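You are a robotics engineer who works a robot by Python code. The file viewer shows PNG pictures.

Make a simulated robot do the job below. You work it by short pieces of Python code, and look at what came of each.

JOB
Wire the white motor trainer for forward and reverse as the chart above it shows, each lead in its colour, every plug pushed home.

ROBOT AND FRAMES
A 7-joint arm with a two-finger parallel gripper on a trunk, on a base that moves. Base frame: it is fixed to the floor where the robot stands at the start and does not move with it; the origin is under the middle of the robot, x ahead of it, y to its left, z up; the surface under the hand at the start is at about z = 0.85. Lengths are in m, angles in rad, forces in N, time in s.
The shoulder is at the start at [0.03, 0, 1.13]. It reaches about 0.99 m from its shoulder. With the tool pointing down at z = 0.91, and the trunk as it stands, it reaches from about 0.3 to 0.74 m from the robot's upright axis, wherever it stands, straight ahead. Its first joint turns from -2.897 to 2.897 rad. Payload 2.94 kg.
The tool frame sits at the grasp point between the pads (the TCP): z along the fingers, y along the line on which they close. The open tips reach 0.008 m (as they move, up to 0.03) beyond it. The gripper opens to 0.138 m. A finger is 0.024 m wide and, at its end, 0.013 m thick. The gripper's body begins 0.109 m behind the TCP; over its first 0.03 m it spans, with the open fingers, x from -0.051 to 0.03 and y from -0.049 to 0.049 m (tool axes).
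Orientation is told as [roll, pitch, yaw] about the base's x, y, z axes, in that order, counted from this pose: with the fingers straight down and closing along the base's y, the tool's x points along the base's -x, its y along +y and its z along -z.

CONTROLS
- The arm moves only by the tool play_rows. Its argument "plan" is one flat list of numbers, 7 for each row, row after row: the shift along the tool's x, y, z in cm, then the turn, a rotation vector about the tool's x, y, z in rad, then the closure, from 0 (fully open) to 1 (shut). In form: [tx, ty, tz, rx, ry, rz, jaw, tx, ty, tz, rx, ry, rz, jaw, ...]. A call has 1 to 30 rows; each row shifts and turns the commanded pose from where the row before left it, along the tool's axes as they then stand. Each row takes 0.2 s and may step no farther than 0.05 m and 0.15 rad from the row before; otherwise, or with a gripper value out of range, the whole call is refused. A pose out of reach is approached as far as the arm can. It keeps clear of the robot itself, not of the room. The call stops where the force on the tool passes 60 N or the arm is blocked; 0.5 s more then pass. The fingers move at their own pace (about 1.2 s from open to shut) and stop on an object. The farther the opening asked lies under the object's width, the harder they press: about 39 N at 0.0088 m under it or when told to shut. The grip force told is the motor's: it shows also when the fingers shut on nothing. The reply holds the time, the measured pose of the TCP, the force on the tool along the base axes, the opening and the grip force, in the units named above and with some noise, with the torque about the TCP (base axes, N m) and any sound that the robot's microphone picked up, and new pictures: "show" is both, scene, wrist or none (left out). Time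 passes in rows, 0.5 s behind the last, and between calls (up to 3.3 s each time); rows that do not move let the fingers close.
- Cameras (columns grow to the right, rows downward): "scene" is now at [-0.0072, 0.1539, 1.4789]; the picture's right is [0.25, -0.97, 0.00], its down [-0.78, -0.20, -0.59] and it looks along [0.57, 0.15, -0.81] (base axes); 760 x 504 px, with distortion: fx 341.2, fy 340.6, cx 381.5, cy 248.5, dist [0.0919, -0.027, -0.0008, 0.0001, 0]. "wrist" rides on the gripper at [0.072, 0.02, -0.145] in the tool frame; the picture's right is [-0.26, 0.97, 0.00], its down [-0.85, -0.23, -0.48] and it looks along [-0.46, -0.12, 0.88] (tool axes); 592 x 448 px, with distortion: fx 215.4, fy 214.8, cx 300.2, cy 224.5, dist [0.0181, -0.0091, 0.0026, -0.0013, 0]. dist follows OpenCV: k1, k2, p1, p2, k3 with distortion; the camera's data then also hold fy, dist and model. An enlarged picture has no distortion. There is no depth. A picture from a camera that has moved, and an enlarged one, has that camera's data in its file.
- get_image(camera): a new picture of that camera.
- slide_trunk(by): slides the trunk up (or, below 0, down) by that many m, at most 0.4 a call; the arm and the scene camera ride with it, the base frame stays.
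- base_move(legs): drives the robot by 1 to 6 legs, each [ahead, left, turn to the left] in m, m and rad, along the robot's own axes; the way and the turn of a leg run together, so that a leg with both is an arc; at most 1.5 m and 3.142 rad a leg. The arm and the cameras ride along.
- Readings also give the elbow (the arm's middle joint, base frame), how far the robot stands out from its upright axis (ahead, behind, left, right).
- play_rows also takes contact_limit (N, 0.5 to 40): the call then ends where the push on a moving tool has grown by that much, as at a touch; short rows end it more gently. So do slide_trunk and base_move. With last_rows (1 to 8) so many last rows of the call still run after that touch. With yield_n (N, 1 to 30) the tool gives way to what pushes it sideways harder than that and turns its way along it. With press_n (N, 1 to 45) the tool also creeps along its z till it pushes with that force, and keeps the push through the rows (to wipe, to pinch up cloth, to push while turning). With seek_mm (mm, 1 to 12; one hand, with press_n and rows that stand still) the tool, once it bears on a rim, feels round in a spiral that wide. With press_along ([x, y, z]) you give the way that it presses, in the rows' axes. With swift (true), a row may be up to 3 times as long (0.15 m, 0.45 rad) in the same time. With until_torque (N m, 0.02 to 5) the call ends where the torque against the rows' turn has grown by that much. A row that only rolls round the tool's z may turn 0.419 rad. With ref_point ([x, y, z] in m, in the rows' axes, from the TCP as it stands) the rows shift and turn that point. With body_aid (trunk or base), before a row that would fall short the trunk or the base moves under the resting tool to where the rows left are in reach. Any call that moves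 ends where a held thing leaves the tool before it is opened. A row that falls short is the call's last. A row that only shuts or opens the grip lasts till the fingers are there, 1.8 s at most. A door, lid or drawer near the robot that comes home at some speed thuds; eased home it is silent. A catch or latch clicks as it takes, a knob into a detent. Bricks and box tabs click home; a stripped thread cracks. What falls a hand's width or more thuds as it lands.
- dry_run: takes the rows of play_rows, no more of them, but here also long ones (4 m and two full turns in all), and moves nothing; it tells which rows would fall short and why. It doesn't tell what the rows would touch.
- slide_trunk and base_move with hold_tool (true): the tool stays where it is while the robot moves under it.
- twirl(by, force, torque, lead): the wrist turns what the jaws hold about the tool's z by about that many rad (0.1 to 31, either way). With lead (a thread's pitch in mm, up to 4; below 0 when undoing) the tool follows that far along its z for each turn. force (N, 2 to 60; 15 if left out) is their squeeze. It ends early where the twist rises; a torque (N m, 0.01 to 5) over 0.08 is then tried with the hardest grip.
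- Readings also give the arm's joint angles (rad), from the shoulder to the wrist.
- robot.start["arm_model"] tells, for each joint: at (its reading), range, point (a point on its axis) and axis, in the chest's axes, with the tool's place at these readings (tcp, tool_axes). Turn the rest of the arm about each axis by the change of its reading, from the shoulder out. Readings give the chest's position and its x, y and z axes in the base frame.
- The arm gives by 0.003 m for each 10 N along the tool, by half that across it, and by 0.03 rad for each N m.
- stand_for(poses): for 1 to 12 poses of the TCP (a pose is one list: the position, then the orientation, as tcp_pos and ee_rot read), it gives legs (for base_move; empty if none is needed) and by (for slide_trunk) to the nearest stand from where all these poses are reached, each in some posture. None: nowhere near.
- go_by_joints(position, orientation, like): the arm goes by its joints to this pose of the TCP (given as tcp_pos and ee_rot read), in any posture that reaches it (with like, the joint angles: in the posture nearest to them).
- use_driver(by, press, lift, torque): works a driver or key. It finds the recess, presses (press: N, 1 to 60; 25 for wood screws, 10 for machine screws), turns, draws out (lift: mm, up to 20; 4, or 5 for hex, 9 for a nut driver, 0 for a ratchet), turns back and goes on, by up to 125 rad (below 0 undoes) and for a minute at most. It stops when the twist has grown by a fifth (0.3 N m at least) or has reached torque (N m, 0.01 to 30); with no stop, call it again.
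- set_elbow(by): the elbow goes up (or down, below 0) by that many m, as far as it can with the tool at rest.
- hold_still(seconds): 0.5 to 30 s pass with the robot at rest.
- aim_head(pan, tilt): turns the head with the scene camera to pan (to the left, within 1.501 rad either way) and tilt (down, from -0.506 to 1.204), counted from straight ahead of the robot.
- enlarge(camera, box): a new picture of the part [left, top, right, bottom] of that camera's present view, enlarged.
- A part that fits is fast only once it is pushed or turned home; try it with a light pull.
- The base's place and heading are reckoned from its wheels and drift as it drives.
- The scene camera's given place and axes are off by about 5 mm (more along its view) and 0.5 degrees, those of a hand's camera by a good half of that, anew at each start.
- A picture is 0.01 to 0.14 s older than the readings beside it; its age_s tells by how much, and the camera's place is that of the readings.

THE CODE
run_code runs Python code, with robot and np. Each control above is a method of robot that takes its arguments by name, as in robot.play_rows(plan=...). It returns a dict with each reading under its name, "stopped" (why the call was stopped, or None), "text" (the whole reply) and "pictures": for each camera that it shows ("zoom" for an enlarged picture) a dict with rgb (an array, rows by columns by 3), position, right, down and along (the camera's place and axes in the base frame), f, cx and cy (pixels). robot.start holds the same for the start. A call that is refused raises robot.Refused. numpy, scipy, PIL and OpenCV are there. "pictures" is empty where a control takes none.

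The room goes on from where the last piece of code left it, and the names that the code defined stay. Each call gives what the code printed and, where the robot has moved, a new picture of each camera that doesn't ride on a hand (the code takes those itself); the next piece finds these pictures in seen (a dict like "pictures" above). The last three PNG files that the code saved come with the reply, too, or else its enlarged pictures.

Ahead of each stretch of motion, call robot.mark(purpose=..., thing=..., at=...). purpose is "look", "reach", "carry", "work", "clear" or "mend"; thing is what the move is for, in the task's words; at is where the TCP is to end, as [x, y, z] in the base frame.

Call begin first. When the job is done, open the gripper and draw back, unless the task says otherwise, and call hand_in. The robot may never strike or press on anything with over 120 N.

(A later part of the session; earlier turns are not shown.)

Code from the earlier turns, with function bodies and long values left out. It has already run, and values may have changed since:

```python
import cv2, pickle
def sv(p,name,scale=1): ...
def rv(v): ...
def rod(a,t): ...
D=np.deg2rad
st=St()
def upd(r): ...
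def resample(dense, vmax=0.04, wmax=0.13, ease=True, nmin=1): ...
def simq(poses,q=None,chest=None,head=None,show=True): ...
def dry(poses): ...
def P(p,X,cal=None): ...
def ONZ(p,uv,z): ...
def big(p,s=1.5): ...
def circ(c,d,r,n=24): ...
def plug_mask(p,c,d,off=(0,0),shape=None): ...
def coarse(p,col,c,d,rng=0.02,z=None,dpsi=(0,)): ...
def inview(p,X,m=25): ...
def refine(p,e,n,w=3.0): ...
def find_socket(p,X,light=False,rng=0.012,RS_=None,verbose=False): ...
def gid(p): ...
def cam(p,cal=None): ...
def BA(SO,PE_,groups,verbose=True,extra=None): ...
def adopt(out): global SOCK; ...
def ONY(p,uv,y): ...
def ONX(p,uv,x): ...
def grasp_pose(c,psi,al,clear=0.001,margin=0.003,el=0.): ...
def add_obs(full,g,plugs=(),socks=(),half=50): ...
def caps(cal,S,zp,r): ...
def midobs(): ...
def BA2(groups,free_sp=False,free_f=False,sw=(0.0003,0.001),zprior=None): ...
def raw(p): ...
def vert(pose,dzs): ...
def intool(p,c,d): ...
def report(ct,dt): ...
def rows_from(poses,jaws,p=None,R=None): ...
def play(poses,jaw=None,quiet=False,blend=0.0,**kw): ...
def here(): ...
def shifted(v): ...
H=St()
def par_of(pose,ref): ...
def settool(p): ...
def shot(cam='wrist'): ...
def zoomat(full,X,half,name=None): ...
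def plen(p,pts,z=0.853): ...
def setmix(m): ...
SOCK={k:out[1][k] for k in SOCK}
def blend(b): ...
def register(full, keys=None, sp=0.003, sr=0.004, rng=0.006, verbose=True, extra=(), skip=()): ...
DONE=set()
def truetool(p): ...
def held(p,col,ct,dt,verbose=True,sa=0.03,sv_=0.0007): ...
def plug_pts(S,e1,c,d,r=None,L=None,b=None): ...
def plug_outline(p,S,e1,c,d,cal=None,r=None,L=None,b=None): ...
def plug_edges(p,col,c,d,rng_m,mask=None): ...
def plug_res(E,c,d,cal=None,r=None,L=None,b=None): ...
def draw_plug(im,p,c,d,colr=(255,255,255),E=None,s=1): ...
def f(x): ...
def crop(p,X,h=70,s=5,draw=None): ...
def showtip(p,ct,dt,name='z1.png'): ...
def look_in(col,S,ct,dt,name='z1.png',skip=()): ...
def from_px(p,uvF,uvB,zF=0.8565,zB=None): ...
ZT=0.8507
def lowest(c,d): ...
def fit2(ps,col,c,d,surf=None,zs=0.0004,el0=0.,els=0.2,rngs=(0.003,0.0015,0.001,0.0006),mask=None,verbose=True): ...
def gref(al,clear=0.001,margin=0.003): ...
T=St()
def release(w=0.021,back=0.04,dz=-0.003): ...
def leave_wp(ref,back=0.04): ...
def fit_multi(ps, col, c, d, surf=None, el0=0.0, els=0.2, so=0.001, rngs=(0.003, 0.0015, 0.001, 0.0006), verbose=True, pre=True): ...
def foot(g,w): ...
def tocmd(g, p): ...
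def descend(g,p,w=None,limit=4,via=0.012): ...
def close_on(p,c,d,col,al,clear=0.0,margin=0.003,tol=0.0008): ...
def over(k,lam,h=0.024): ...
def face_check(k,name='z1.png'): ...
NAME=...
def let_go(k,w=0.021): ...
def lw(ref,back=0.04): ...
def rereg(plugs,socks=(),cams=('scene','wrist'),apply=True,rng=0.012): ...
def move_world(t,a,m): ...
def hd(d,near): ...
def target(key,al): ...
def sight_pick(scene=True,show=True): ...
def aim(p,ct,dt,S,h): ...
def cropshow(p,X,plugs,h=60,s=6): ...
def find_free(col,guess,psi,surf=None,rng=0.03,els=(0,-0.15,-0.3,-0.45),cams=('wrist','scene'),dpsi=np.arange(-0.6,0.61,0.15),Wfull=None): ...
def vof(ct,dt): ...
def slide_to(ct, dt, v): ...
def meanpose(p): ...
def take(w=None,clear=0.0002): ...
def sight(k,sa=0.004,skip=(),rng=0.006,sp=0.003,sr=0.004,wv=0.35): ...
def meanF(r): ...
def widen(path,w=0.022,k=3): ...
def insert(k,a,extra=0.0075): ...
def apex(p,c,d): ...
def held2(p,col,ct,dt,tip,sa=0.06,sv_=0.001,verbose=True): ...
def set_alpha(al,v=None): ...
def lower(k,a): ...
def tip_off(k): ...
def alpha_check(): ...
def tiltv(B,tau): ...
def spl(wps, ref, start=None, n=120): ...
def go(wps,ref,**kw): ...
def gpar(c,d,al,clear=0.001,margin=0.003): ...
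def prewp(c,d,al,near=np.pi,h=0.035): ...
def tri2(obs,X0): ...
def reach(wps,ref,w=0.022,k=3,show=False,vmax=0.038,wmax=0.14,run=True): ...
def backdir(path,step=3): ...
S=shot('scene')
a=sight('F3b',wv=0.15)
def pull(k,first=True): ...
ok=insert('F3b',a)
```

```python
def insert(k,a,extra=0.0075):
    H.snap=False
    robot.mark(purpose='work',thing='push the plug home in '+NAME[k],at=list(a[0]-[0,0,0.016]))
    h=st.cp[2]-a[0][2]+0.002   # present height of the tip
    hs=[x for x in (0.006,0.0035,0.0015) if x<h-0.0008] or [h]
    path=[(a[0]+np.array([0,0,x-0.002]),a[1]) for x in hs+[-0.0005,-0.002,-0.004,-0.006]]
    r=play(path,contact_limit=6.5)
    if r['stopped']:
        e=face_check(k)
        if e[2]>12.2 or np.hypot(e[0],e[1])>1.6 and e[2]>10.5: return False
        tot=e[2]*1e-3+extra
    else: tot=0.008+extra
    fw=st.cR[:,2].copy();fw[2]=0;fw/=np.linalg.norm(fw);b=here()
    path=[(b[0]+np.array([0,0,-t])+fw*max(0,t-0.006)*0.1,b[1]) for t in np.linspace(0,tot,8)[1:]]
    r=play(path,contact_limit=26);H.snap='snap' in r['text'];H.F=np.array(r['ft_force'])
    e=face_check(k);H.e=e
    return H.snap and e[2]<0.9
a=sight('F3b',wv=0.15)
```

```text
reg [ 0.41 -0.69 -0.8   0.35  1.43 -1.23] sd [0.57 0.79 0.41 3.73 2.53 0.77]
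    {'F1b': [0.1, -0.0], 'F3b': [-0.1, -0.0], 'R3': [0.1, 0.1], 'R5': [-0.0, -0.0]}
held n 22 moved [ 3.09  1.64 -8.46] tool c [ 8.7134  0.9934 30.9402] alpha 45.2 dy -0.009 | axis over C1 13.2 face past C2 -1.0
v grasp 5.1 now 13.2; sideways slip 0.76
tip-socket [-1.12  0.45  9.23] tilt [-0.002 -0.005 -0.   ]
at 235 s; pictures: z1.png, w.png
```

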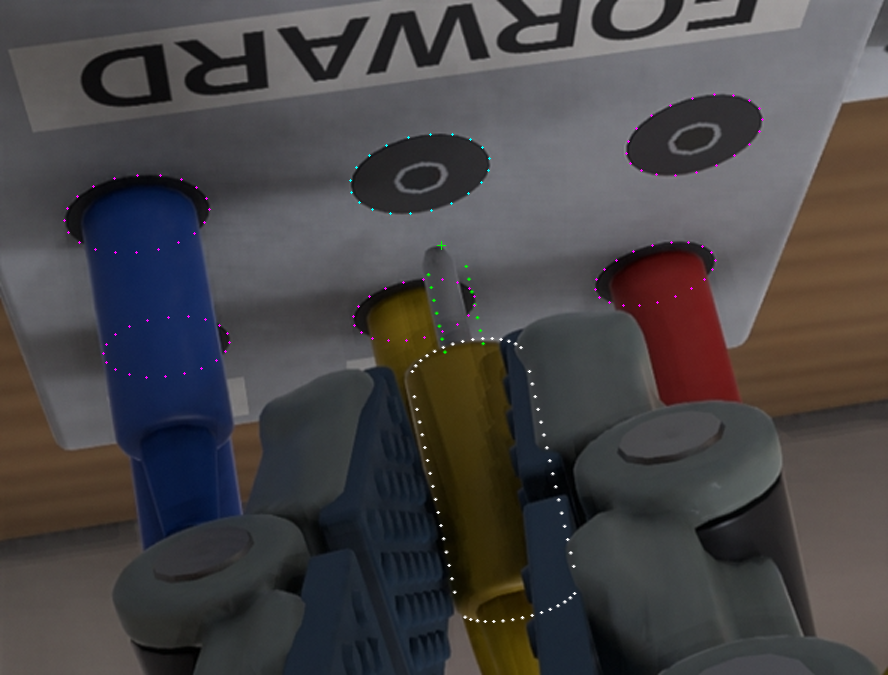

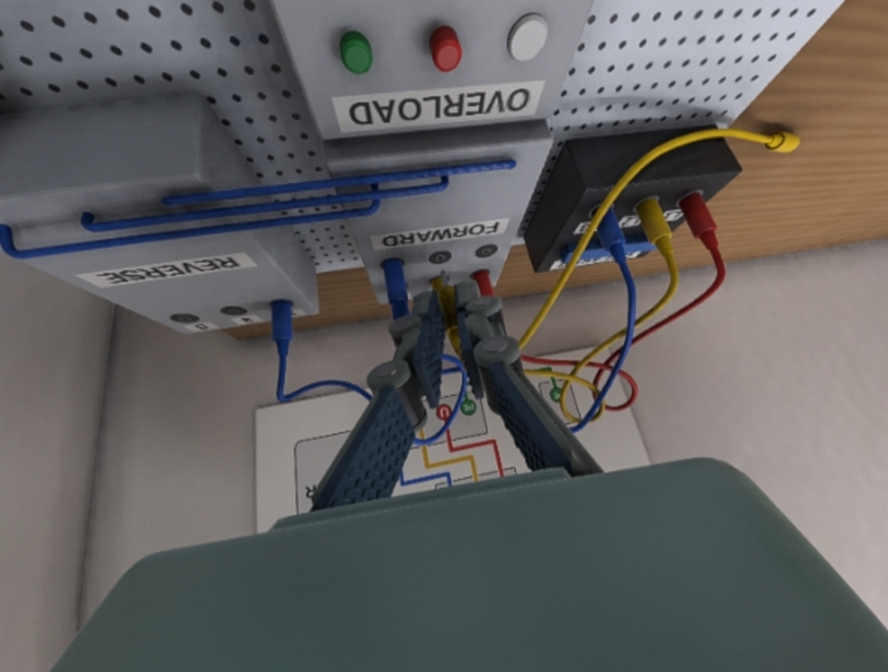

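```python
def resight(k,**kw):
    W=shot();z=zoomat(W,st.p+st.R@(H.ct+H.dt*0.006),50);register(W,extra=[z],**kw)
    a=aim(z,H.c2,H.d2,SOCK[k],0.002);tp,tR=truetool(z);im=draw_plug(big(z,1.5),z,tp+tR@H.c2,tR@H.d2,s=1.5)
    for hh in (0,0.003,0.006):
        uv=P(z,SOCK[k]+[0,0,hh])[0];cv2.circle(im,tuple(np.round((uv+0.5)*1.5-0.5).astype(int).tolist()),1,(0,255,255),-1)
    sv(im,'z1.png');H.W=W;H.z=z;return a
H.c2=np.array([0.00577,-0.00036,0.03955]);H.d2=np.array([np.sin(D(45.2)),-0.015,np.cos(D(45.2))]);H.d2/=np.linalg.norm(H.d2);H.ct=H.c2.copy()
a=resight('F3b');lower('F3b',a);a=resight('F3b')
```

```text
reg [ 0.38 -0.67 -0.79  0.38  1.48 -1.15] sd [0.57 0.79 0.41 3.73 2.53 0.77]
    {'F1b': [0.1, -0.0], 'F3b': [-0.2, -0.0], 'R3': [0.1, 0.1], 'R5': [-0.1, -0.0]}
tip-socket [0.28 0.18 8.54] tilt [-0.    -0.005 -0.   ]
t 236.2 stop: None | p [0.5816, -0.1382, 0.9583] rpy [0.014, -0.784, 0.319] F [-0.5, 0.1, -0.4] M [-0.01, 0.03, 0.01] w 0.0119 gf 38.8 q [1.044, 0.787, 0.382, 1.59, -2.314, -0.614, 1.353]
   > joints allow a turn about the tool's z of: [1.745, -4.712]
   err [0.8 0.5 1.5] [-0.0003  0.0044  0.0003]
reg [-1.    0.33 -1.09 -0.03  0.28 -1.  ] sd [0.55 0.78 0.39 3.72 2.49 0.73]
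    {'F1b': [0.1, -0.0], 'F3b': [-0.1, 0.0], 'R3': [0.0, 0.1], 'R5': [-0.0, -0.0]}
tip-socket [0.26 0.11 3.84] tilt [-0.001 -0.004 -0.   ]
at 236 s; pictures: scene, z1.png
```

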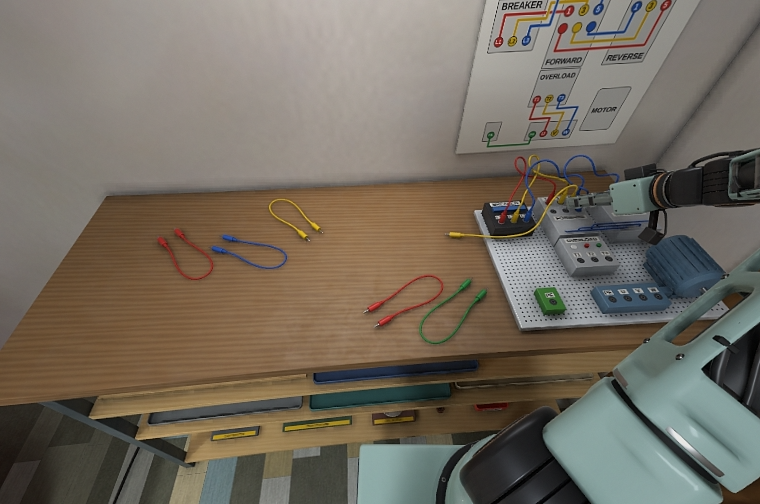

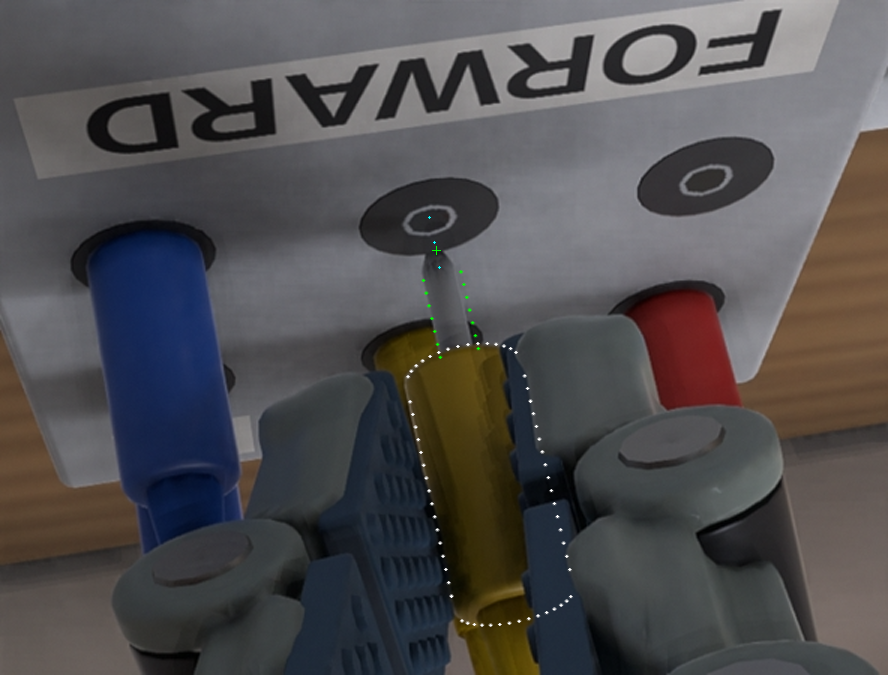

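```python
ok=insert('F3b',a);print(ok,H.snap)
if H.snap: print(pull('F3b'))
```

```text
t 237.6 stop: None | p [0.5798, -0.137, 0.9491] rpy [0.006, -0.797, 0.326] F [-1.0, 0.0, 3.3] M [0.09, -0.11, 0.02] w 0.0119 gf 39.0 q [1.058, 0.806, 0.396, 1.597, -2.295, -0.597, 1.311]
   > joints allow a turn about the tool's z of: [1.92, -4.712]
   err [-0.6  1.7  2.3] [ 0.     -0.0056  0.0016]
t 239.3 stop: None | p [0.5802, -0.1376, 0.9404] rpy [0.006, -0.805, 0.325] F [-3.7, 1.3, 12.8] M [0.19, -0.16, 0.05] w 0.0119 gf 38.8 q [1.065, 0.833, 0.403, 1.595, -2.278, -0.585, 1.278]
   > joints allow a turn about the tool's z of: [1.92, -4.538]
   > heard: snap
   err [-1.1  0.8  9.1] [ 0.0026 -0.0132  0.0006]
held n 23 moved [-0.27 -0.14  1.09] tool c [ 5.5038 -0.5047 40.64  ] alpha 45.1 dy -0.022 | axis over C1 4.1 face past C2 3.6
face-socket [ 0.96  0.52 -0.43]
True True
t 240.2 stop: None | p [0.5815, -0.1387, 0.94] rpy [0.008, -0.788, 0.319] F [-2.6, -0.8, -5.9] M [-0.06, 0.19, 0.01] w 0.0119 gf 39.5 q [1.045, 0.817, 0.384, 1.599, -2.286, -0.588, 1.304]
   > mean force: [-1.32, -0.32, -5.19]
   > joints allow a turn about the tool's z of: [1.92, -4.712]
   err [ 0.2 -0.3 -1.7] [-0.0015  0.0034 -0.004 ]
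held n 22 moved [-0.06 -0.08  0.56] tool c [ 5.7122 -0.4402 40.11  ] alpha 45.2 dy -0.021 | axis over C1 4.6 face past C2 3.4
face-socket [ 0.57  0.48 -0.15]
(np.True_, array([-1.32, -0.32, -5.19]))
at 240 s; pictures: scene, z1.png
```

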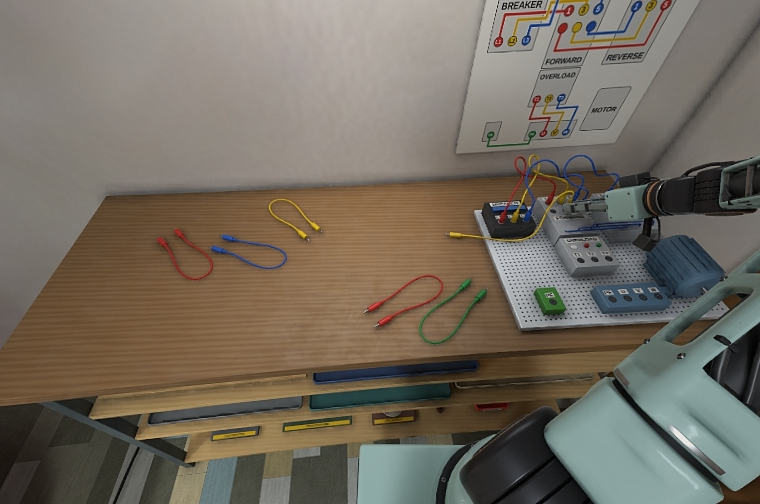

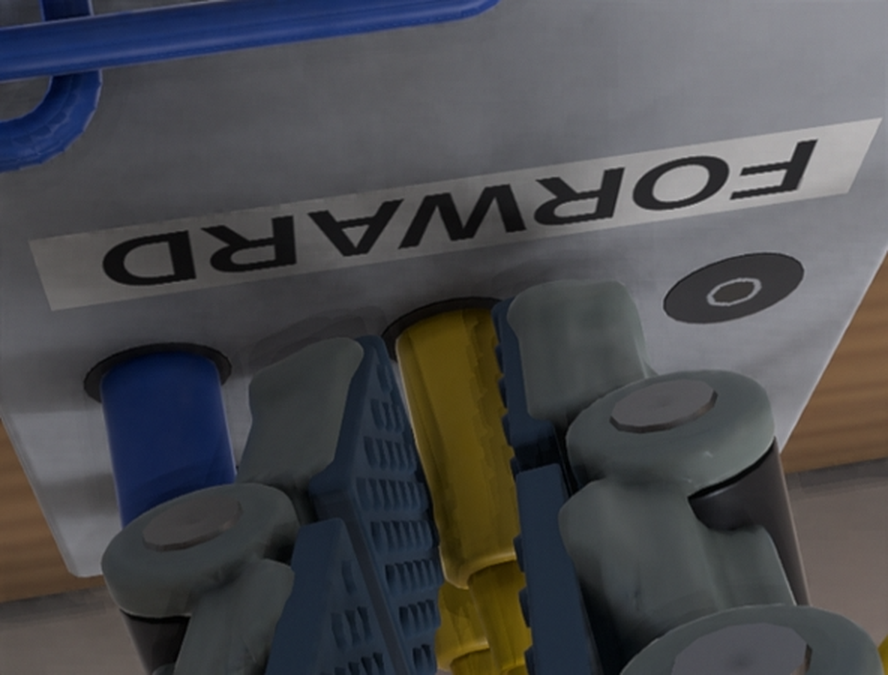

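```python
def pull(k,first=True):
    b=here()
    if first:
        up=max(H.F[2],0)*0.00048+0.0034;a=(b[0]+np.array([0,0,up]),b[1]);r=play([(b[0]+np.array([0,0,up*0.6]),b[1]),a,a,a])
    if not first or meanF(r)[2]>-1.5:
        up=float(np.clip((meanF(r)[2]+3.2)*0.00045,0.001,0.003)) if first else 0.0015
        a=shifted([0,0,up]);r=play([a,a,a])
    e=face_check(k);return e[2]<0.9,meanF(r)
S=shot('scene');g=ONZ(S,np.array([450.,235.]),0.858);print(g)
c,d=find_free('y',g,D(95),cams=('scene','wrist'),Wfull=H.W)
zoomat(S,np.array([520.,205.]),85,'s.png');sv(H.W,'w.png',1.5)
```

```text
[0.5715 0.1439 0.858 ]
scene coarse 0.7 [0.5736 0.144  0.8566] [ 0.2088  0.9665 -0.1494]
wrist coarse 0.71
plug [0.5753 0.143  0.8566] psi 75.7 el -7.1 low 0.8507 [(48, 0.11), (51, 0.22)] off [[-0.0, 0.9, -0.2], [0.0, -0.9, 0.4]]
plug [0.5753 0.143  0.8566] psi 75.7 el -7.1 low 0.8507 [(48, 0.11), (51, 0.22)] off [[-0.0, 0.9, -0.2], [0.0, -0.9, 0.4]]
at 240 s; pictures: z1.png, s.png, w.png
```

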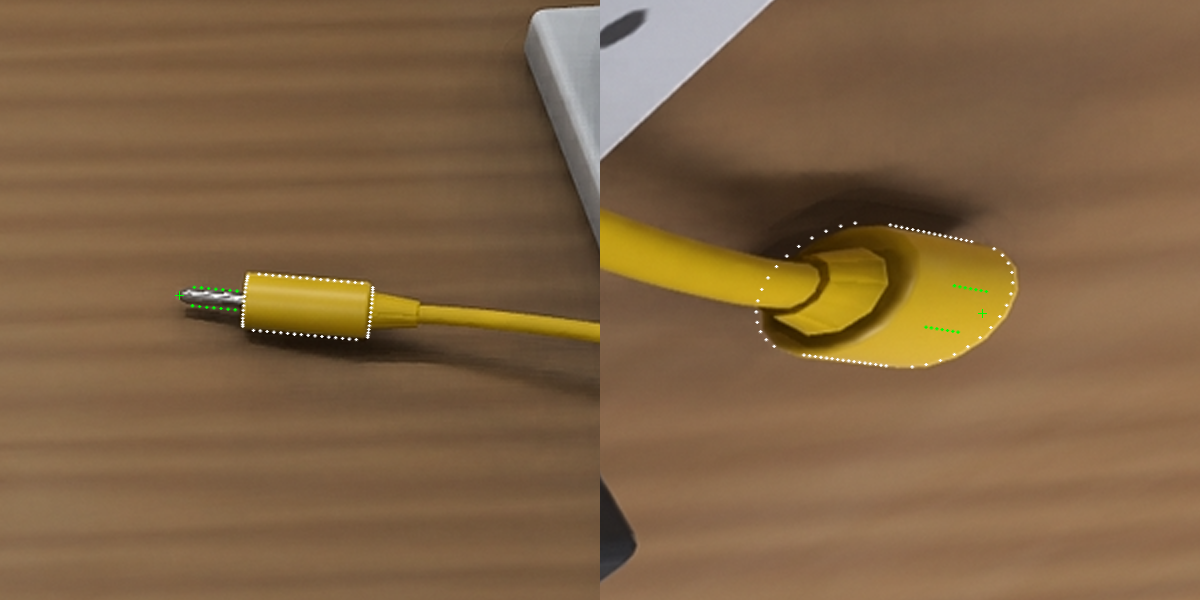

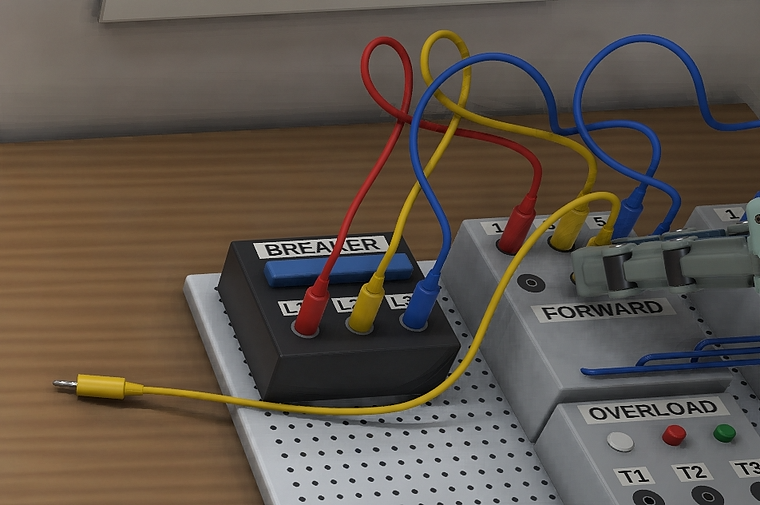

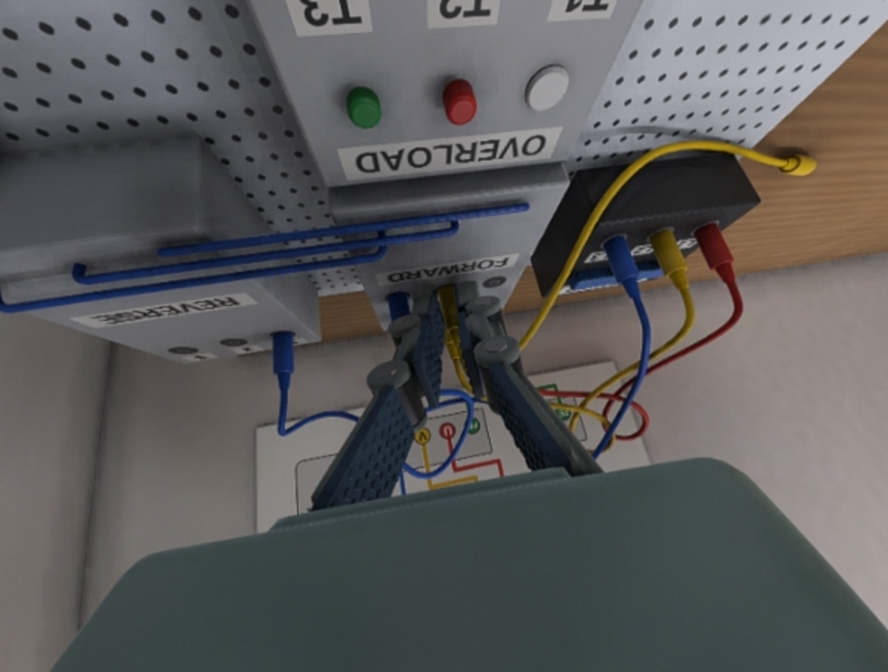

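```python
T.yaw=0.
def gpar(c,d,al,clear=0.001,margin=0.003):
    psi=np.arctan2(d[1],d[0]);el=np.arcsin(d[2]);p,R=grasp_pose(c,psi,al,clear,margin,el);Q=rod(d,-T.roll)
    p,R=c+Q@(p-c),Q@R;m=c-d*0.013;Y=rod([0,0,1.],T.yaw)
    return m+Y@(p-m),Y@R
def prewp(c,d,al,near=np.pi,h=0.035):
    psi=hd(d,near)+T.yaw;m=c-d*0.013;c=m+rod([0,0,1.],T.yaw)@(c-m)
    return [c[0],c[1],c[2]+h,psi,al-np.arcsin(d[2]),*tiltv(np.degrees(psi)+90,np.degrees(T.roll))]
def close_on(p,c,d,col,al,clear=0.0,margin=0.003,tol=0.0008):
    ct,dt=intool(p,c,d);want=gref(al,clear,margin);want[1]+=0.013*dt[1];e=p['tR']@(ct-want);e[2]=max(e[2],-0.0015)
    print('trim',np.round(e*1e3,1))
    if np.linalg.norm(e)>tol: a=shifted(e);play([a,a],[st.jaw,1.0])
    else: play([here()],1.0)
    W=shot();z=zoomat(W,st.p+st.R@want,50)
    c0=ct-p['tR'].T@e if np.linalg.norm(e)>tol else ct;c0=c0.copy();c0[1]=0;d0=dt.copy();d0[1]=0;d0/=np.linalg.norm(d0)
    H.ct,H.dt=held(z,col,c0,d0,sa=0.003,sv_=0.001);H.ct,H.dt=held(z,col,H.ct,H.dt,sa=0.003,sv_=0.001);H.al=np.arctan2(H.dt[0],H.dt[2]);H.col=col;H.pic=z
    showtip(z,H.ct,H.dt);return z
def take(w=None,clear=0.0002):
    r=descend(T.g,T.za,w)
    W=shot();zb=zoomat(W,T.c1-T.d1*0.008,50);c,d,sc=coarse(zb,T.col,T.c1,T.d1,0.006)
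    dz=zb['tp'][2]-meanpose(zb)[2]
    c2,d2=fit2([zb],T.col,c,d,T.surf+dz,zs=0.0003,el0=T.d1[2],els=0.002);ct,dt=intool(zb,c2,d2);report(ct,dt);T.zb=zb
    e=ct-gref(T.al,clear);e[1]-=0.013*dt[1]
    if np.linalg.norm(e)>0.005 or sc<0.55 or abs(dt[1])>0.15+abs(T.yaw): print('NOT CLOSING',sc);sv(draw_plug(big(zb,2),zb,c2,d2,s=2),'z1.png');return False
    al=np.arctan2(dt[0],dt[2]);z=close_on(zb,c2,d2,T.col,al,clear,tol=0.0012)
    dz=z['tp'][2]-meanpose(z)[2];cw=z['tp']+z['tR']@H.ct;dw=z['tR']@H.dt;v1=vof(H.ct,H.dt)[0];v2=v1-(lowest(cw,dw)-dz-T.surf)
    v=0.3*np.clip(v1,0.0035,0.007)+0.7*v2
    v=min(v,0.0065)
    print('v by size %.1f by height %.1f -> %.1f'%(v1*1e3,v2*1e3,v*1e3));H.ct=slide_to(H.ct,H.dt,v);return True
def boxd(X,lo,hi):
    q=np.maximum(np.maximum(lo-X,X-hi),0);ins=np.max(np.maximum(lo-X,X-hi),axis=1);return np.where(ins<0,ins,np.linalg.norm(q,axis=1))
def hand_dist(pose,X,w=0.022):
    p,R=pose;t=(X-p)@R;hw=np.interp(t[:,2],[-0.109,-0.05,0.005,0.03],[0.049,0.036+w/2-0.006,w/2+0.016,w/2+0.013])
    f=boxd(t,np.c_[np.full(len(t),-0.014),-hw,np.full(len(t),-0.109)],np.c_[np.full(len(t),0.014),hw,np.full(len(t),0.03)])
    b=boxd(t,np.array([-0.051,-0.049,-0.2]),np.array([0.03,0.049,-0.109]));wr=boxd(t,np.array([-0.05,-0.05,-0.34]),np.array([0.05,0.05,-0.2]));cm=boxd(t,np.array([0.03,-0.002,-0.17]),np.array([0.092,0.042,-0.125]))
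    return np.array([f,b,wr,cm])
def clearance(poses,keys=None,top=0.09,w=0.022,extra={}):
    out={}
    O={k:SOCK[k]+np.outer(np.arange(0,top+1e-6,0.004),[0,0,1.]) for k in (keys or DONE)};O.update(extra)
    for k,X in O.items():
        rad=np.where(X[:,2]-X[0,2]<0.027,0.006,0.0025) if k in SOCK else np.full(len(X),0.0025)
        ds=np.array([(hand_dist(ps,X,w)-rad).min(1) for ps in poses]);i,j=np.unravel_index(ds.argmin(),ds.shape)
        if ds.min()<0.025: out[k]=(round(float(ds.min()*1e3),1),int(i),['finger','body','wrist','cam'][j])
    print('clear',out)
T.al=D(44)
for yaw,roll in((0,0),(0,8),(-8,6),(-10,4),(-12,0)):
    T.yaw=D(yaw);T.roll=D(roll);g=gpar(T.c,T.d,T.al,0.0003);print(yaw,roll,end=' ');clearance([g],top=0.12);print('   foot z',np.round((np.array(foot(g,0.022))[:,:,2]-ZT)*1e3,1).tolist())
```

```text
0 0 clear {'L1': (-25.4, 0, 'body'), 'L3': (-5.8, 0, 'body'), 'L2': (-15.6, 0, 'body')}
   foot z [[3.1, 3.1], [3.1, 3.1]]
0 8 clear {'L1': (-11.3, 0, 'body'), 'L3': (8.1, 0, 'body'), 'L2': (-5.1, 0, 'body')}
   foot z [[4.7, 6.5], [1.6, -0.1]]
-8 6 clear {'L1': (-2.2, 0, 'body'), 'L3': (24.6, 0, 'body'), 'L2': (8.7, 0, 'body')}
   foot z [[4.3, 5.6], [2.0, 0.7]]
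-10 4 clear {'L1': (-2.1, 0, 'finger'), 'L2': (10.6, 0, 'body')}
   foot z [[3.9, 4.8], [2.4, 1.5]]
-12 0 clear {'L1': (-5.5, 0, 'body'), 'L2': (10.0, 0, 'body')}
   foot z [[3.1, 3.1], [3.1, 3.1]]
at 240 s; pictures: none, as the robot has not moved
```

```python
T.al=D(45);T.yaw=D(-11);T.roll=D(6);ref=gref(T.al,0.0003)
pw=prewp(T.c,T.d,T.al,D(80));print(np.round(pw,3))
wps=[lw(ref,0.05),[0.52,-0.11,1.0,D(180),D(120)],[0.49,0.0,1.02,D(125),D(88)],[0.535,0.115,0.95,D(78),D(60),*tiltv(160,5)],pw]
p=go(wps,ref,show=True,run=False,wmax=0.147);clearance(p,keys=list(DONE)+['F3b'],top=0.11)
```

```text
[ 0.578  0.141  0.892  1.129  0.909 -0.045 -0.095]
rows 22
[ 0.91  0.75  0.14  1.62 -2.08 -0.72  1.18] e0.0000 elb [ 0.18 -0.03  1.37] wr [ 0.385 -0.208  1.147]
[ 0.61  0.43 -0.18  1.83 -2.2  -0.69  1.56] e0.0000 elb [0.16 0.07 1.44] wr [ 0.356 -0.144  1.247]
[ 0.05  0.38 -0.62  1.82 -2.6  -0.72  2.41] e0.0000 elb [0.17 0.15 1.45] wr [ 0.402 -0.061  1.301]
[-0.32  0.56 -1.02  1.68 -2.6  -1.04  2.91] e0.0000 elb [0.22 0.22 1.43] wr [ 0.458 -0.017  1.325]
[-0.43  1.08 -1.58  1.51 -2.07 -1.66  2.98] e0.0137 elb [0.32 0.28 1.3 ] wr [ 0.502 -0.015  1.33 ]
[-0.36  1.35 -1.78  1.49 -1.71 -1.99  2.98] e0.1119 elb [0.35 0.27 1.22] wr [ 0.514 -0.028  1.3  ]
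[-0.41  1.28 -1.56  1.67 -1.55 -1.92  2.98] e0.2014 elb [0.34 0.29 1.23] wr [ 0.483 -0.035  1.227]
[-0.34  1.09 -1.13  1.77 -1.49 -1.53  2.98] e0.2341 elb [0.33 0.26 1.28] wr [ 0.471 -0.025  1.132]
[-0.3   1.02 -1.04  1.77 -1.55 -1.46  2.98] e0.2328 elb [0.32 0.25 1.3 ] wr [ 0.471 -0.025  1.132]
dry: would fall short: row 14, 15, 16, 17, 18, 19, 20, 21, 22 (row 14: joint 6, 7 at its end (1 is at the shoulder); short by 0.005 m and 0.052 rad; another posture of the arm reaches the last pose; with body_aid the robot looks for a place from which the rows are in reach)
clear {'L1': (4.3, 21, 'body'), 'L2': (17.1, 21, 'body'), 'F5b': (1.8, 0, 'finger'), 'F3b': (5.0, 0, 'finger')}
at 240 s; pictures: scene
```

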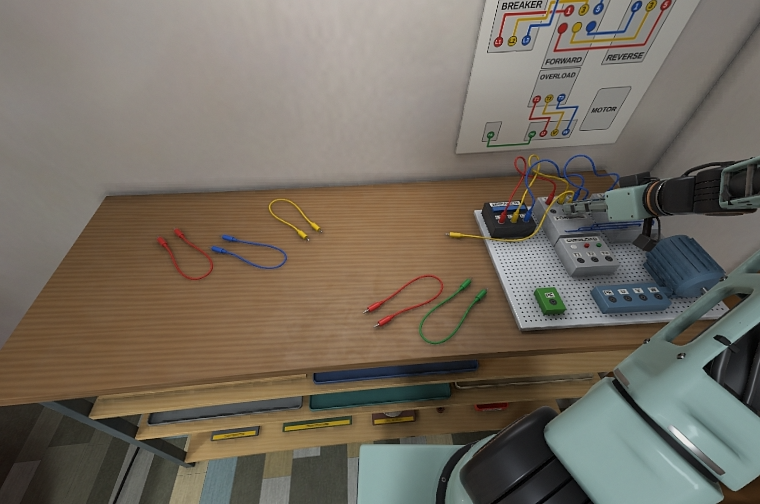

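```python
def trial(wps,ref,show=False):
    path=resample(spl(wps,ref),vmax=0.038,wmax=0.147);print('rows',len(path),end=' ')
    if show: print();simq(path[::2]+path[-1:])
    r=dry(path);return path
for lam,E1 in ((150,140),(135,140),(135,130),(120,140),(150,150)):
    wps=[lw(ref,0.05),[0.53,-0.125,0.995,D((199+lam)/2),D((135+E1)/2)],[0.505,-0.09,1.03,D(lam),D(E1)],[0.49,0.02,1.02,D(105),D(100)],[0.535,0.115,0.95,D(75),D(62),*tiltv(160,5)],pw]
    print(lam,E1,end=' ');p=trial(wps,ref)
```

```text
150 140 rows 24 dry: every row is in reach
135 140 rows 24 dry: every row is in reach
135 130 rows 23 dry: would fall short: row 14, 15, 16, 17, 18, 19, 20, 21, 22, 23 (row 14: joint 7 at its end (1 is at the shoulder); short by 0.017 m and 0.14 rad; another posture of the arm reaches the last pose; with body_aid the robot looks for a place from which the rows are in reach)
120 140 rows 25 dry: every row is in reach
150 150 rows 25 dry: every row is in reach
at 240 s; pictures: scene
```

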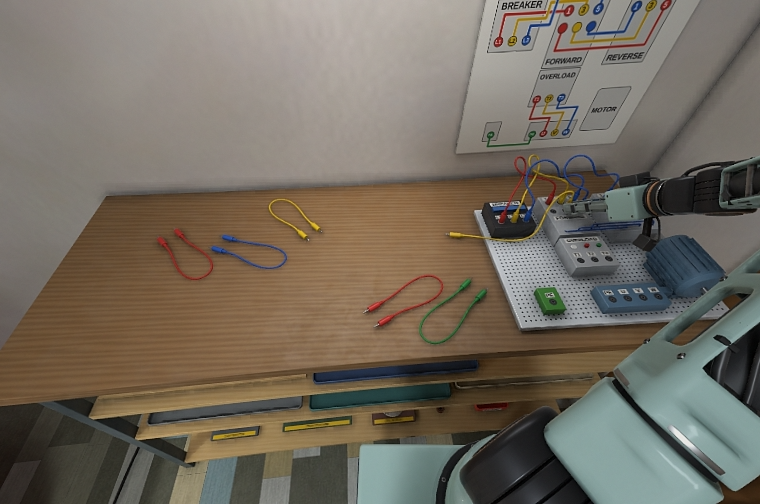

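```python
def mk(): return [lw(ref,0.05),[0.53,-0.13,0.995,D(174),D(139)],[0.505,-0.09,1.03,D(146),D(143)],[0.49,0.02,1.02,D(105),D(100)],[0.535,0.115,0.95,D(75),D(62),*tiltv(160,5)],pw]
p=trial(mk(),ref);clearance(p[3:],keys=list(DONE)+['F3b'],top=0.11)
if dry(p)['text'].startswith('every'):
    let_go('F3b',0.0175)
    robot.mark(purpose='reach',thing='free plug of the yellow lead',at=list(T.c+[-0.012,-0.025,0.025]))
    r=reach(mk(),ref,wmax=0.147,k=4)
```

```text
rows 24 dry: every row is in reach
clear {'L1': (4.3, 20, 'body'), 'L2': (17.1, 20, 'body')}
dry: every row is in reach
rows 24
dry: every row is in reach
t 247.4 stop: None | p [0.5606, 0.1167, 0.9178] rpy [0.133, 0.659, -1.933] F [0.6, 0.0, -0.3] M [0.0, 0.02, 0.04] w 0.0215 gf 0.1 q [1.201, 1.119, 1.159, 1.775, 2.616, -0.642, -1.213]
   > joints allow a turn about the tool's z of: [4.363, -2.269]
   err [-2.1  0.4 -1.2] [ 0.0015 -0.0011 -0.0019]
at 247 s; pictures: scene
```

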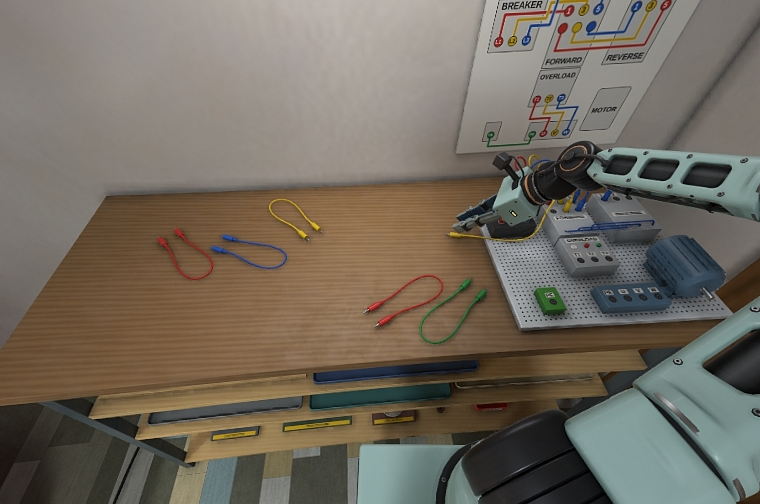

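```python
T.views=[];sight_pick()
S=shot('scene');zoomat(S,np.array([500.,205.]),75,'s.png')
print(T.c1,T.d1);clearance([T.g],top=0.11);print('   foot z',np.round((np.array(foot(T.g,0.022))[:,:,2]-ZT)*1e3,1).tolist())
```

```text
coarse [0.2 3.1 0. ] 0.74
plug [0.5754 0.1456 0.8567] psi 76.5 el -6.1 low 0.8507 [(48, 0.11)] off [[0.0, 0.0, 0.5]]
[0.5754 0.1456 0.8571] [ 0.2317  0.967  -0.1064]
clear {'L1': (2.5, 0, 'body'), 'L2': (14.5, 0, 'body')}
   foot z [[4.1, 5.4], [1.8, 0.4]]
at 247 s; pictures: z1.png, w.png, s.png
```

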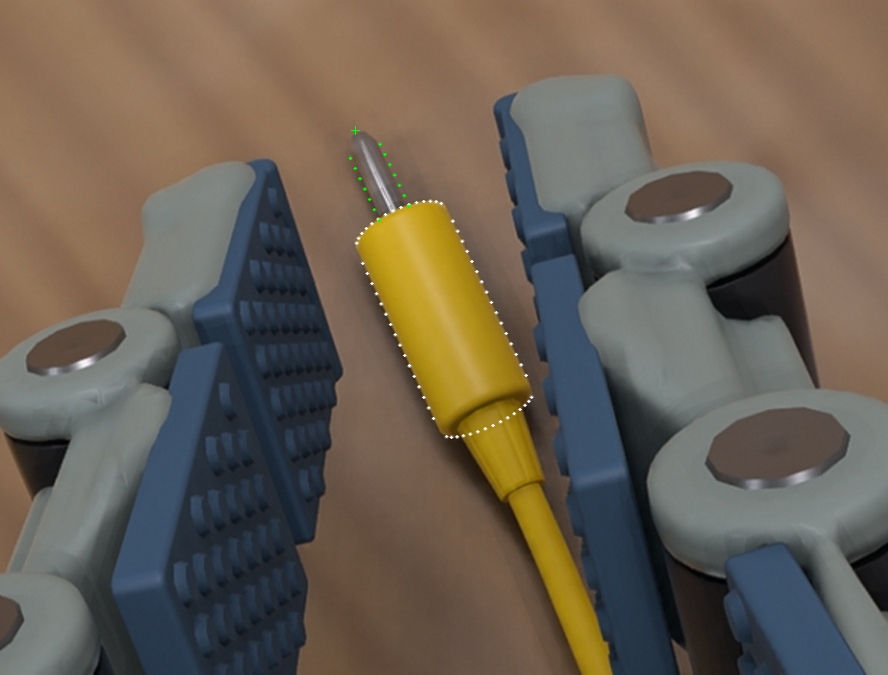

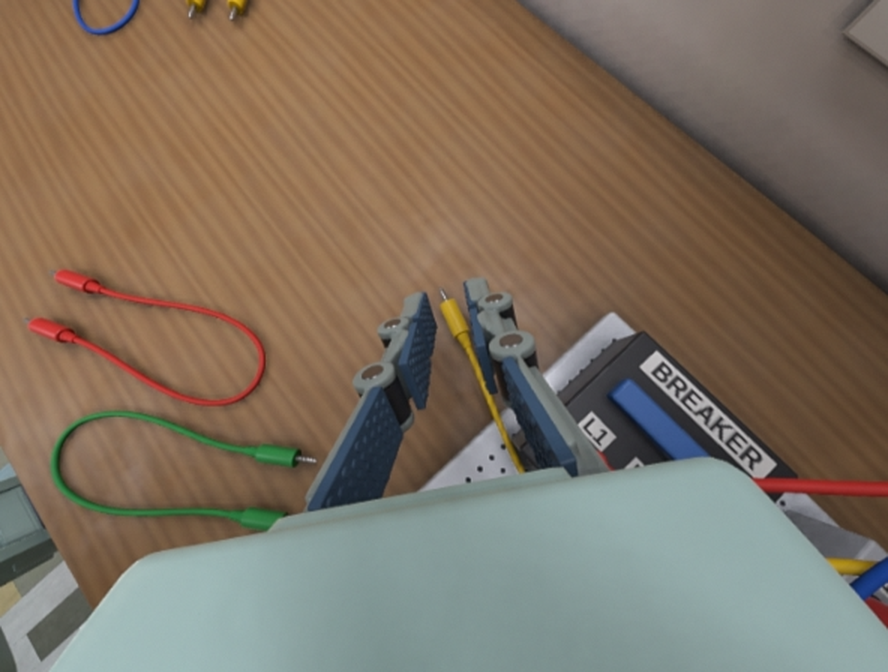

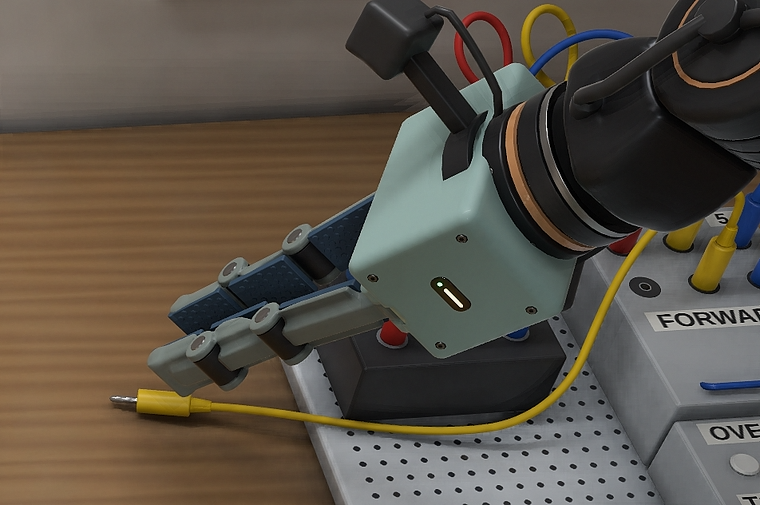

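```python
robot.mark(purpose='reach',thing='free plug of the yellow lead',at=list(T.g[0]))
T.g=gpar(T.c1,T.d1,T.al,0.0006)
if take(clear=0.0005): alpha_check()
```

```text
t 250.1 stop: None | p [0.5647, 0.1177, 0.8842] rpy [0.138, 0.67, -1.897] F [0.5, 0.0, 0.4] M [0.04, 0.03, -0.01] w 0.0215 gf 0.0 q [1.211, 1.281, 1.21, 1.742, 2.417, -0.681, -1.15]
   > joints allow a turn about the tool's z of: [4.363, -2.094]
   err [0.4 0.1 1.1] [-0.0035 -0.0028  0.0026]
plug [0.575  0.1446 0.8567] psi 76.4 el -6.1 low 0.8507 [(48, 0.16)]
tool c [ 4.9176 -3.7593 38.9218] alpha 46.2 dy -0.184 | axis over C1 4.5 face past C2 2.4
trim [-1.7 -0.7 -1. ]
t 251.0 stop: None | p [0.5627, 0.118, 0.8832] rpy [0.138, 0.67, -1.897] F [0.3, 0.7, -1.4] M [-0.03, 0.03, 0.01] w 0.0118 gf 38.5 q [1.215, 1.279, 1.21, 1.747, 2.416, -0.679, -1.15]
   > joints allow a turn about the tool's z of: [4.363, -2.094]
   err [0.1 1.1 1.1] [-0.0035 -0.0028  0.0026]
held n 24 moved [ 1.17 -1.2  -0.79] tool c [ 7.6456 -1.2018 38.31  ] alpha 46.2 dy -0.057 | axis over C1 6.9 face past C2 3.4
held n 24 moved [ 0.09  0.04 -0.23] tool c [ 7.7388 -1.1612 38.0813] alpha 46.2 dy -0.057 | axis over C1 7.1 face past C2 3.3
v by size 7.1 by height 4.8 -> 5.4
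apex 13.5 grad 0.59 alpha 46.2 -> 44.9
at 251 s; pictures: scene, z1.png
```

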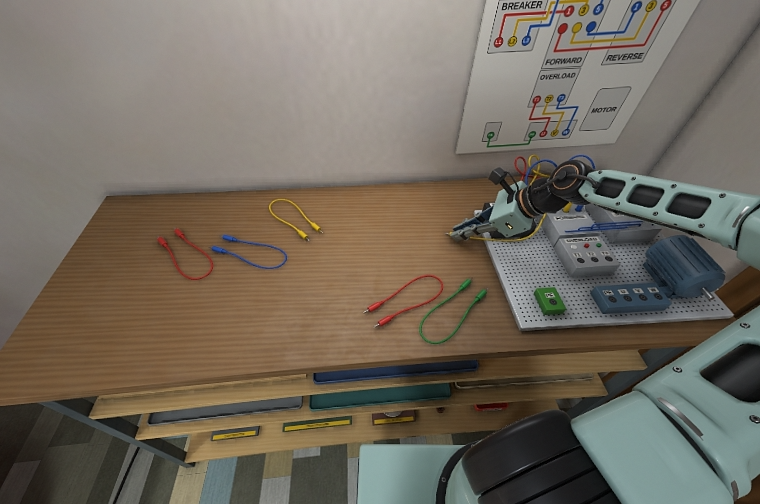

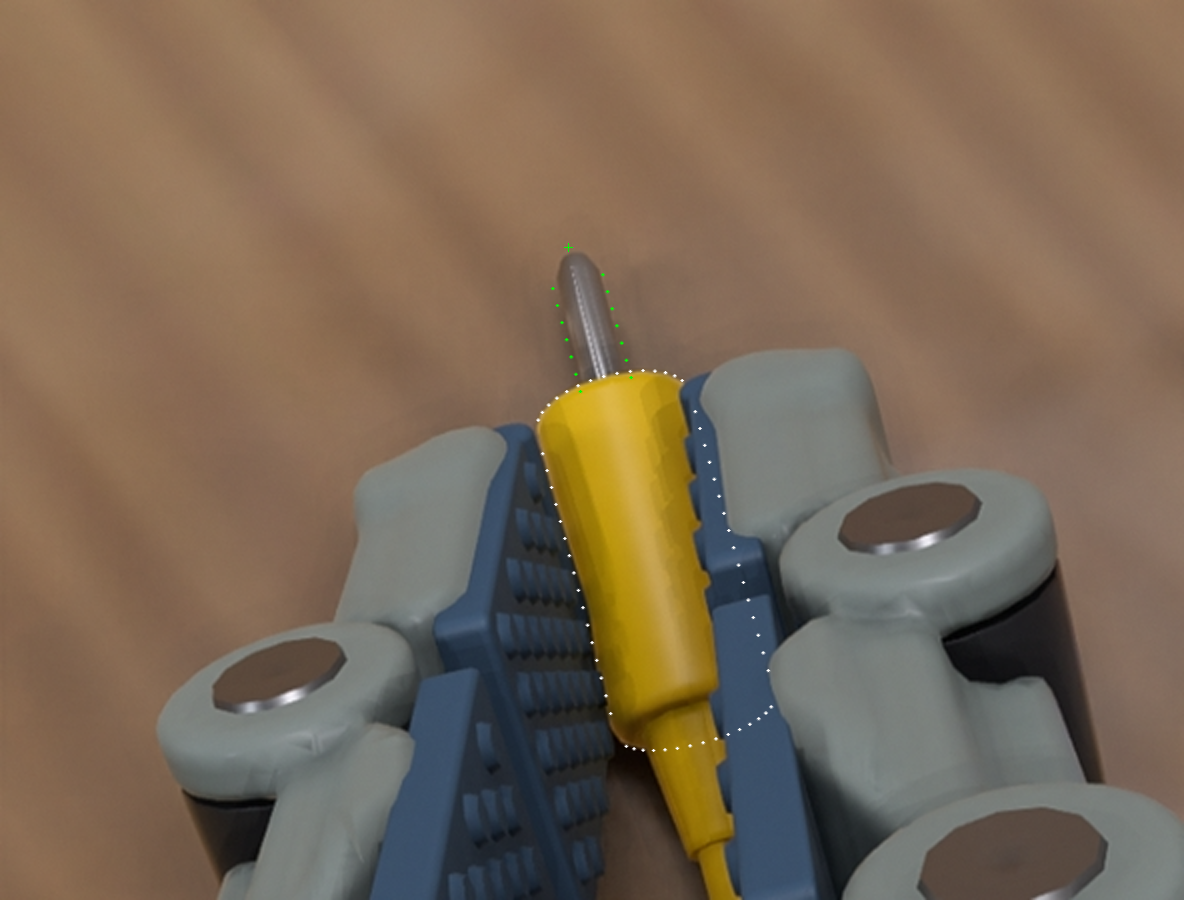

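```python
set_alpha(D(45.5),0.0054);T.roll=0.;T.yaw=0.
blend(0.4);E_=np.pi/2+H.al
wps=[[0.56,0.133,0.895,D(68),D(56),*tiltv(158,6)],[0.51,0.07,0.96,D(98),D(76),*tiltv(165,3)],[0.485,-0.06,1.01,D(145),D(105)],[0.535,-0.21,1.005,D(175),D(127)],[0.627,-0.266,0.968,D(183),E_],over('R3',183)]
p=go(wps,H.ct,run=False,vmax=0.035,wmax=0.147);clearance(p,top=0.11,w=0.012)
if dry(p)['text'].startswith('every'):
    robot.mark(purpose='carry',thing='yellow lead plug to REVERSE 3',at=list(p[-1][0]))
    r=go(wps,H.ct,vmax=0.035,wmax=0.147)
```

```text
held n 24 moved [ 0.55  0.11 -1.52] tool c [ 7.528  -1.2429 38.4684] alpha 45.5 dy -0.059 | axis over C1 6.9 face past C2 3.5
tool c [ 6.9755 -1.4216 40.0748] alpha 45.5 dy -0.059 | axis over C1 5.4 face past C2 4.3
rows 23
dry: would fall short: row 19, 20, 21 (row 19: joint 7 at its end (1 is at the shoulder); short by 0.032 m and 0.087 rad; another posture of the arm reaches the last pose; with body_aid the robot looks for a place from which the rows are in reach)
clear {'L1': (6.3, 0, 'body'), 'R1': (5.6, 22, 'finger'), 'L2': (18.3, 0, 'body')}
dry: would fall short: row 19, 20, 21 (row 19: joint 7 at its end (1 is at the shoulder); short by 0.032 m and 0.087 rad; another posture of the arm reaches the last pose; with body_aid the robot looks for a place from which the rows are in reach)
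at 251 s; pictures: scene
```

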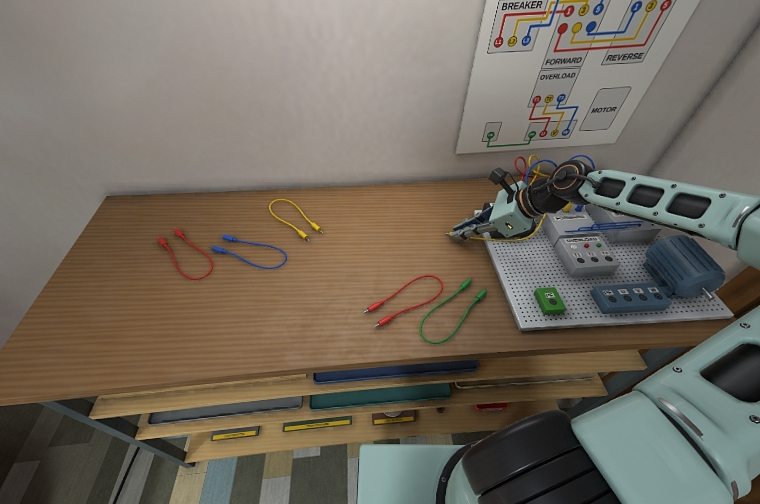

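```python
def dry2(path,roll=-1.2):
    # dry run of the path plus a test roll at its end
    n=min(len(path),28);idx=np.unique(np.linspace(0,len(path)-1,n).round().astype(int));ps=[path[i] for i in idx]
    ps+=[(ps[-1][0],ps[-1][1]@rv(np.array([0,0,roll*k/2]))) for k in (1,2)]
    r=robot.dry_run(plan=rows_from(ps,[st.jaw]*len(ps)));return len(path),r['text'][:110]
def mk(lam,E1,l3=183): return [[0.56,0.133,0.895,D(68),D(56),*tiltv(158,6)],[0.51,0.07,0.96,D(98),D(78),*tiltv(165,3)],[0.50,-0.04,1.01,D(135),D((78+E1)/2+2)],[0.545,-0.19,1.015,D(lam),D(E1)],[0.627,-0.262,0.97,D(l3-2),E_+D(2)],over('R3',l3)]
for lam in (150,160,170,180):
    for E1 in (140,148,156,164):
        p=resample(spl(mk(lam,E1),H.ct),vmax=0.035,wmax=0.147);print(lam,E1,dry2(p))
```

```text
150 140 (23, 'would fall short: row 21, 22, 23, 24, 25 (row 21: joint 7 at its end (1 is at the shoulder); short by 0.031 m ')
150 148 (23, 'every row is in reach')
150 156 (25, 'every row is in reach')
150 164 (26, 'every row is in reach')
160 140 (23, 'would fall short: row 20, 21, 22, 23, 24, 25 (row 20: joint 7 at its end (1 is at the shoulder); short by 0.01')
160 148 (23, 'every row is in reach')
160 156 (24, 'every row is in reach')
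160 164 (25, 'every row is in reach')
170 140 (23, 'would fall short: row 20, 21, 22, 23, 24, 25 (row 20: joint 7 at its end (1 is at the shoulder); short by 0.03')
170 148 (24, 'every row is in reach')
170 156 (25, 'every row is in reach')
170 164 (26, 'every row is in reach')
180 140 (25, 'would fall short: row 20, 21, 22, 23, 24, 25, 26, 27 (row 20: joint 7 at its end (1 is at the shoulder); short')
180 148 (25, 'every row is in reach')
180 156 (26, 'every row is in reach')
180 164 (27, 'every row is in reach')
at 251 s; pictures: scene
```

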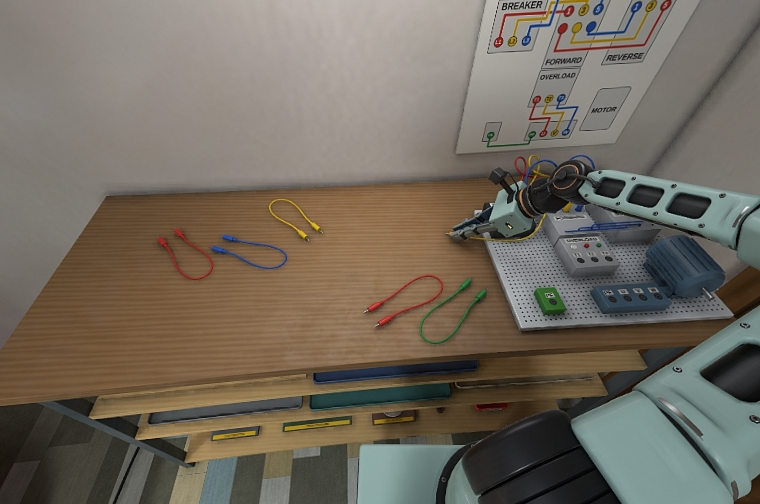

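```python
wps=mk(165,151);p=resample(spl(wps,H.ct),vmax=0.035,wmax=0.147);print(dry2(p));clearance(p,top=0.11,w=0.012)
robot.mark(purpose='carry',thing='yellow lead plug to REVERSE 3',at=list(p[-1][0]))
r=go(wps,H.ct,vmax=0.035,wmax=0.147)
```

```text
(24, 'every row is in reach')
clear {'L1': (6.3, 0, 'body'), 'R1': (5.6, 23, 'finger'), 'L2': (18.3, 0, 'body')}
rows 24
dry: every row is in reach
t 256.3 stop: None | p [0.619, -0.2673, 0.9648] rpy [0.002, -0.793, 0.05] F [-0.6, 0.5, 1.0] M [0.0, 0.03, 0.03] w 0.0118 gf 38.4 q [1.07, 0.965, 0.419, 1.23, 0.557, 0.565, -1.374]
   > joints allow a turn about the tool's z of: [4.712, -2.443]
   err [-2.7 -1.1 -0.9] [ 0.0013  0.0012 -0.0009]
at 256 s; pictures: scene
```

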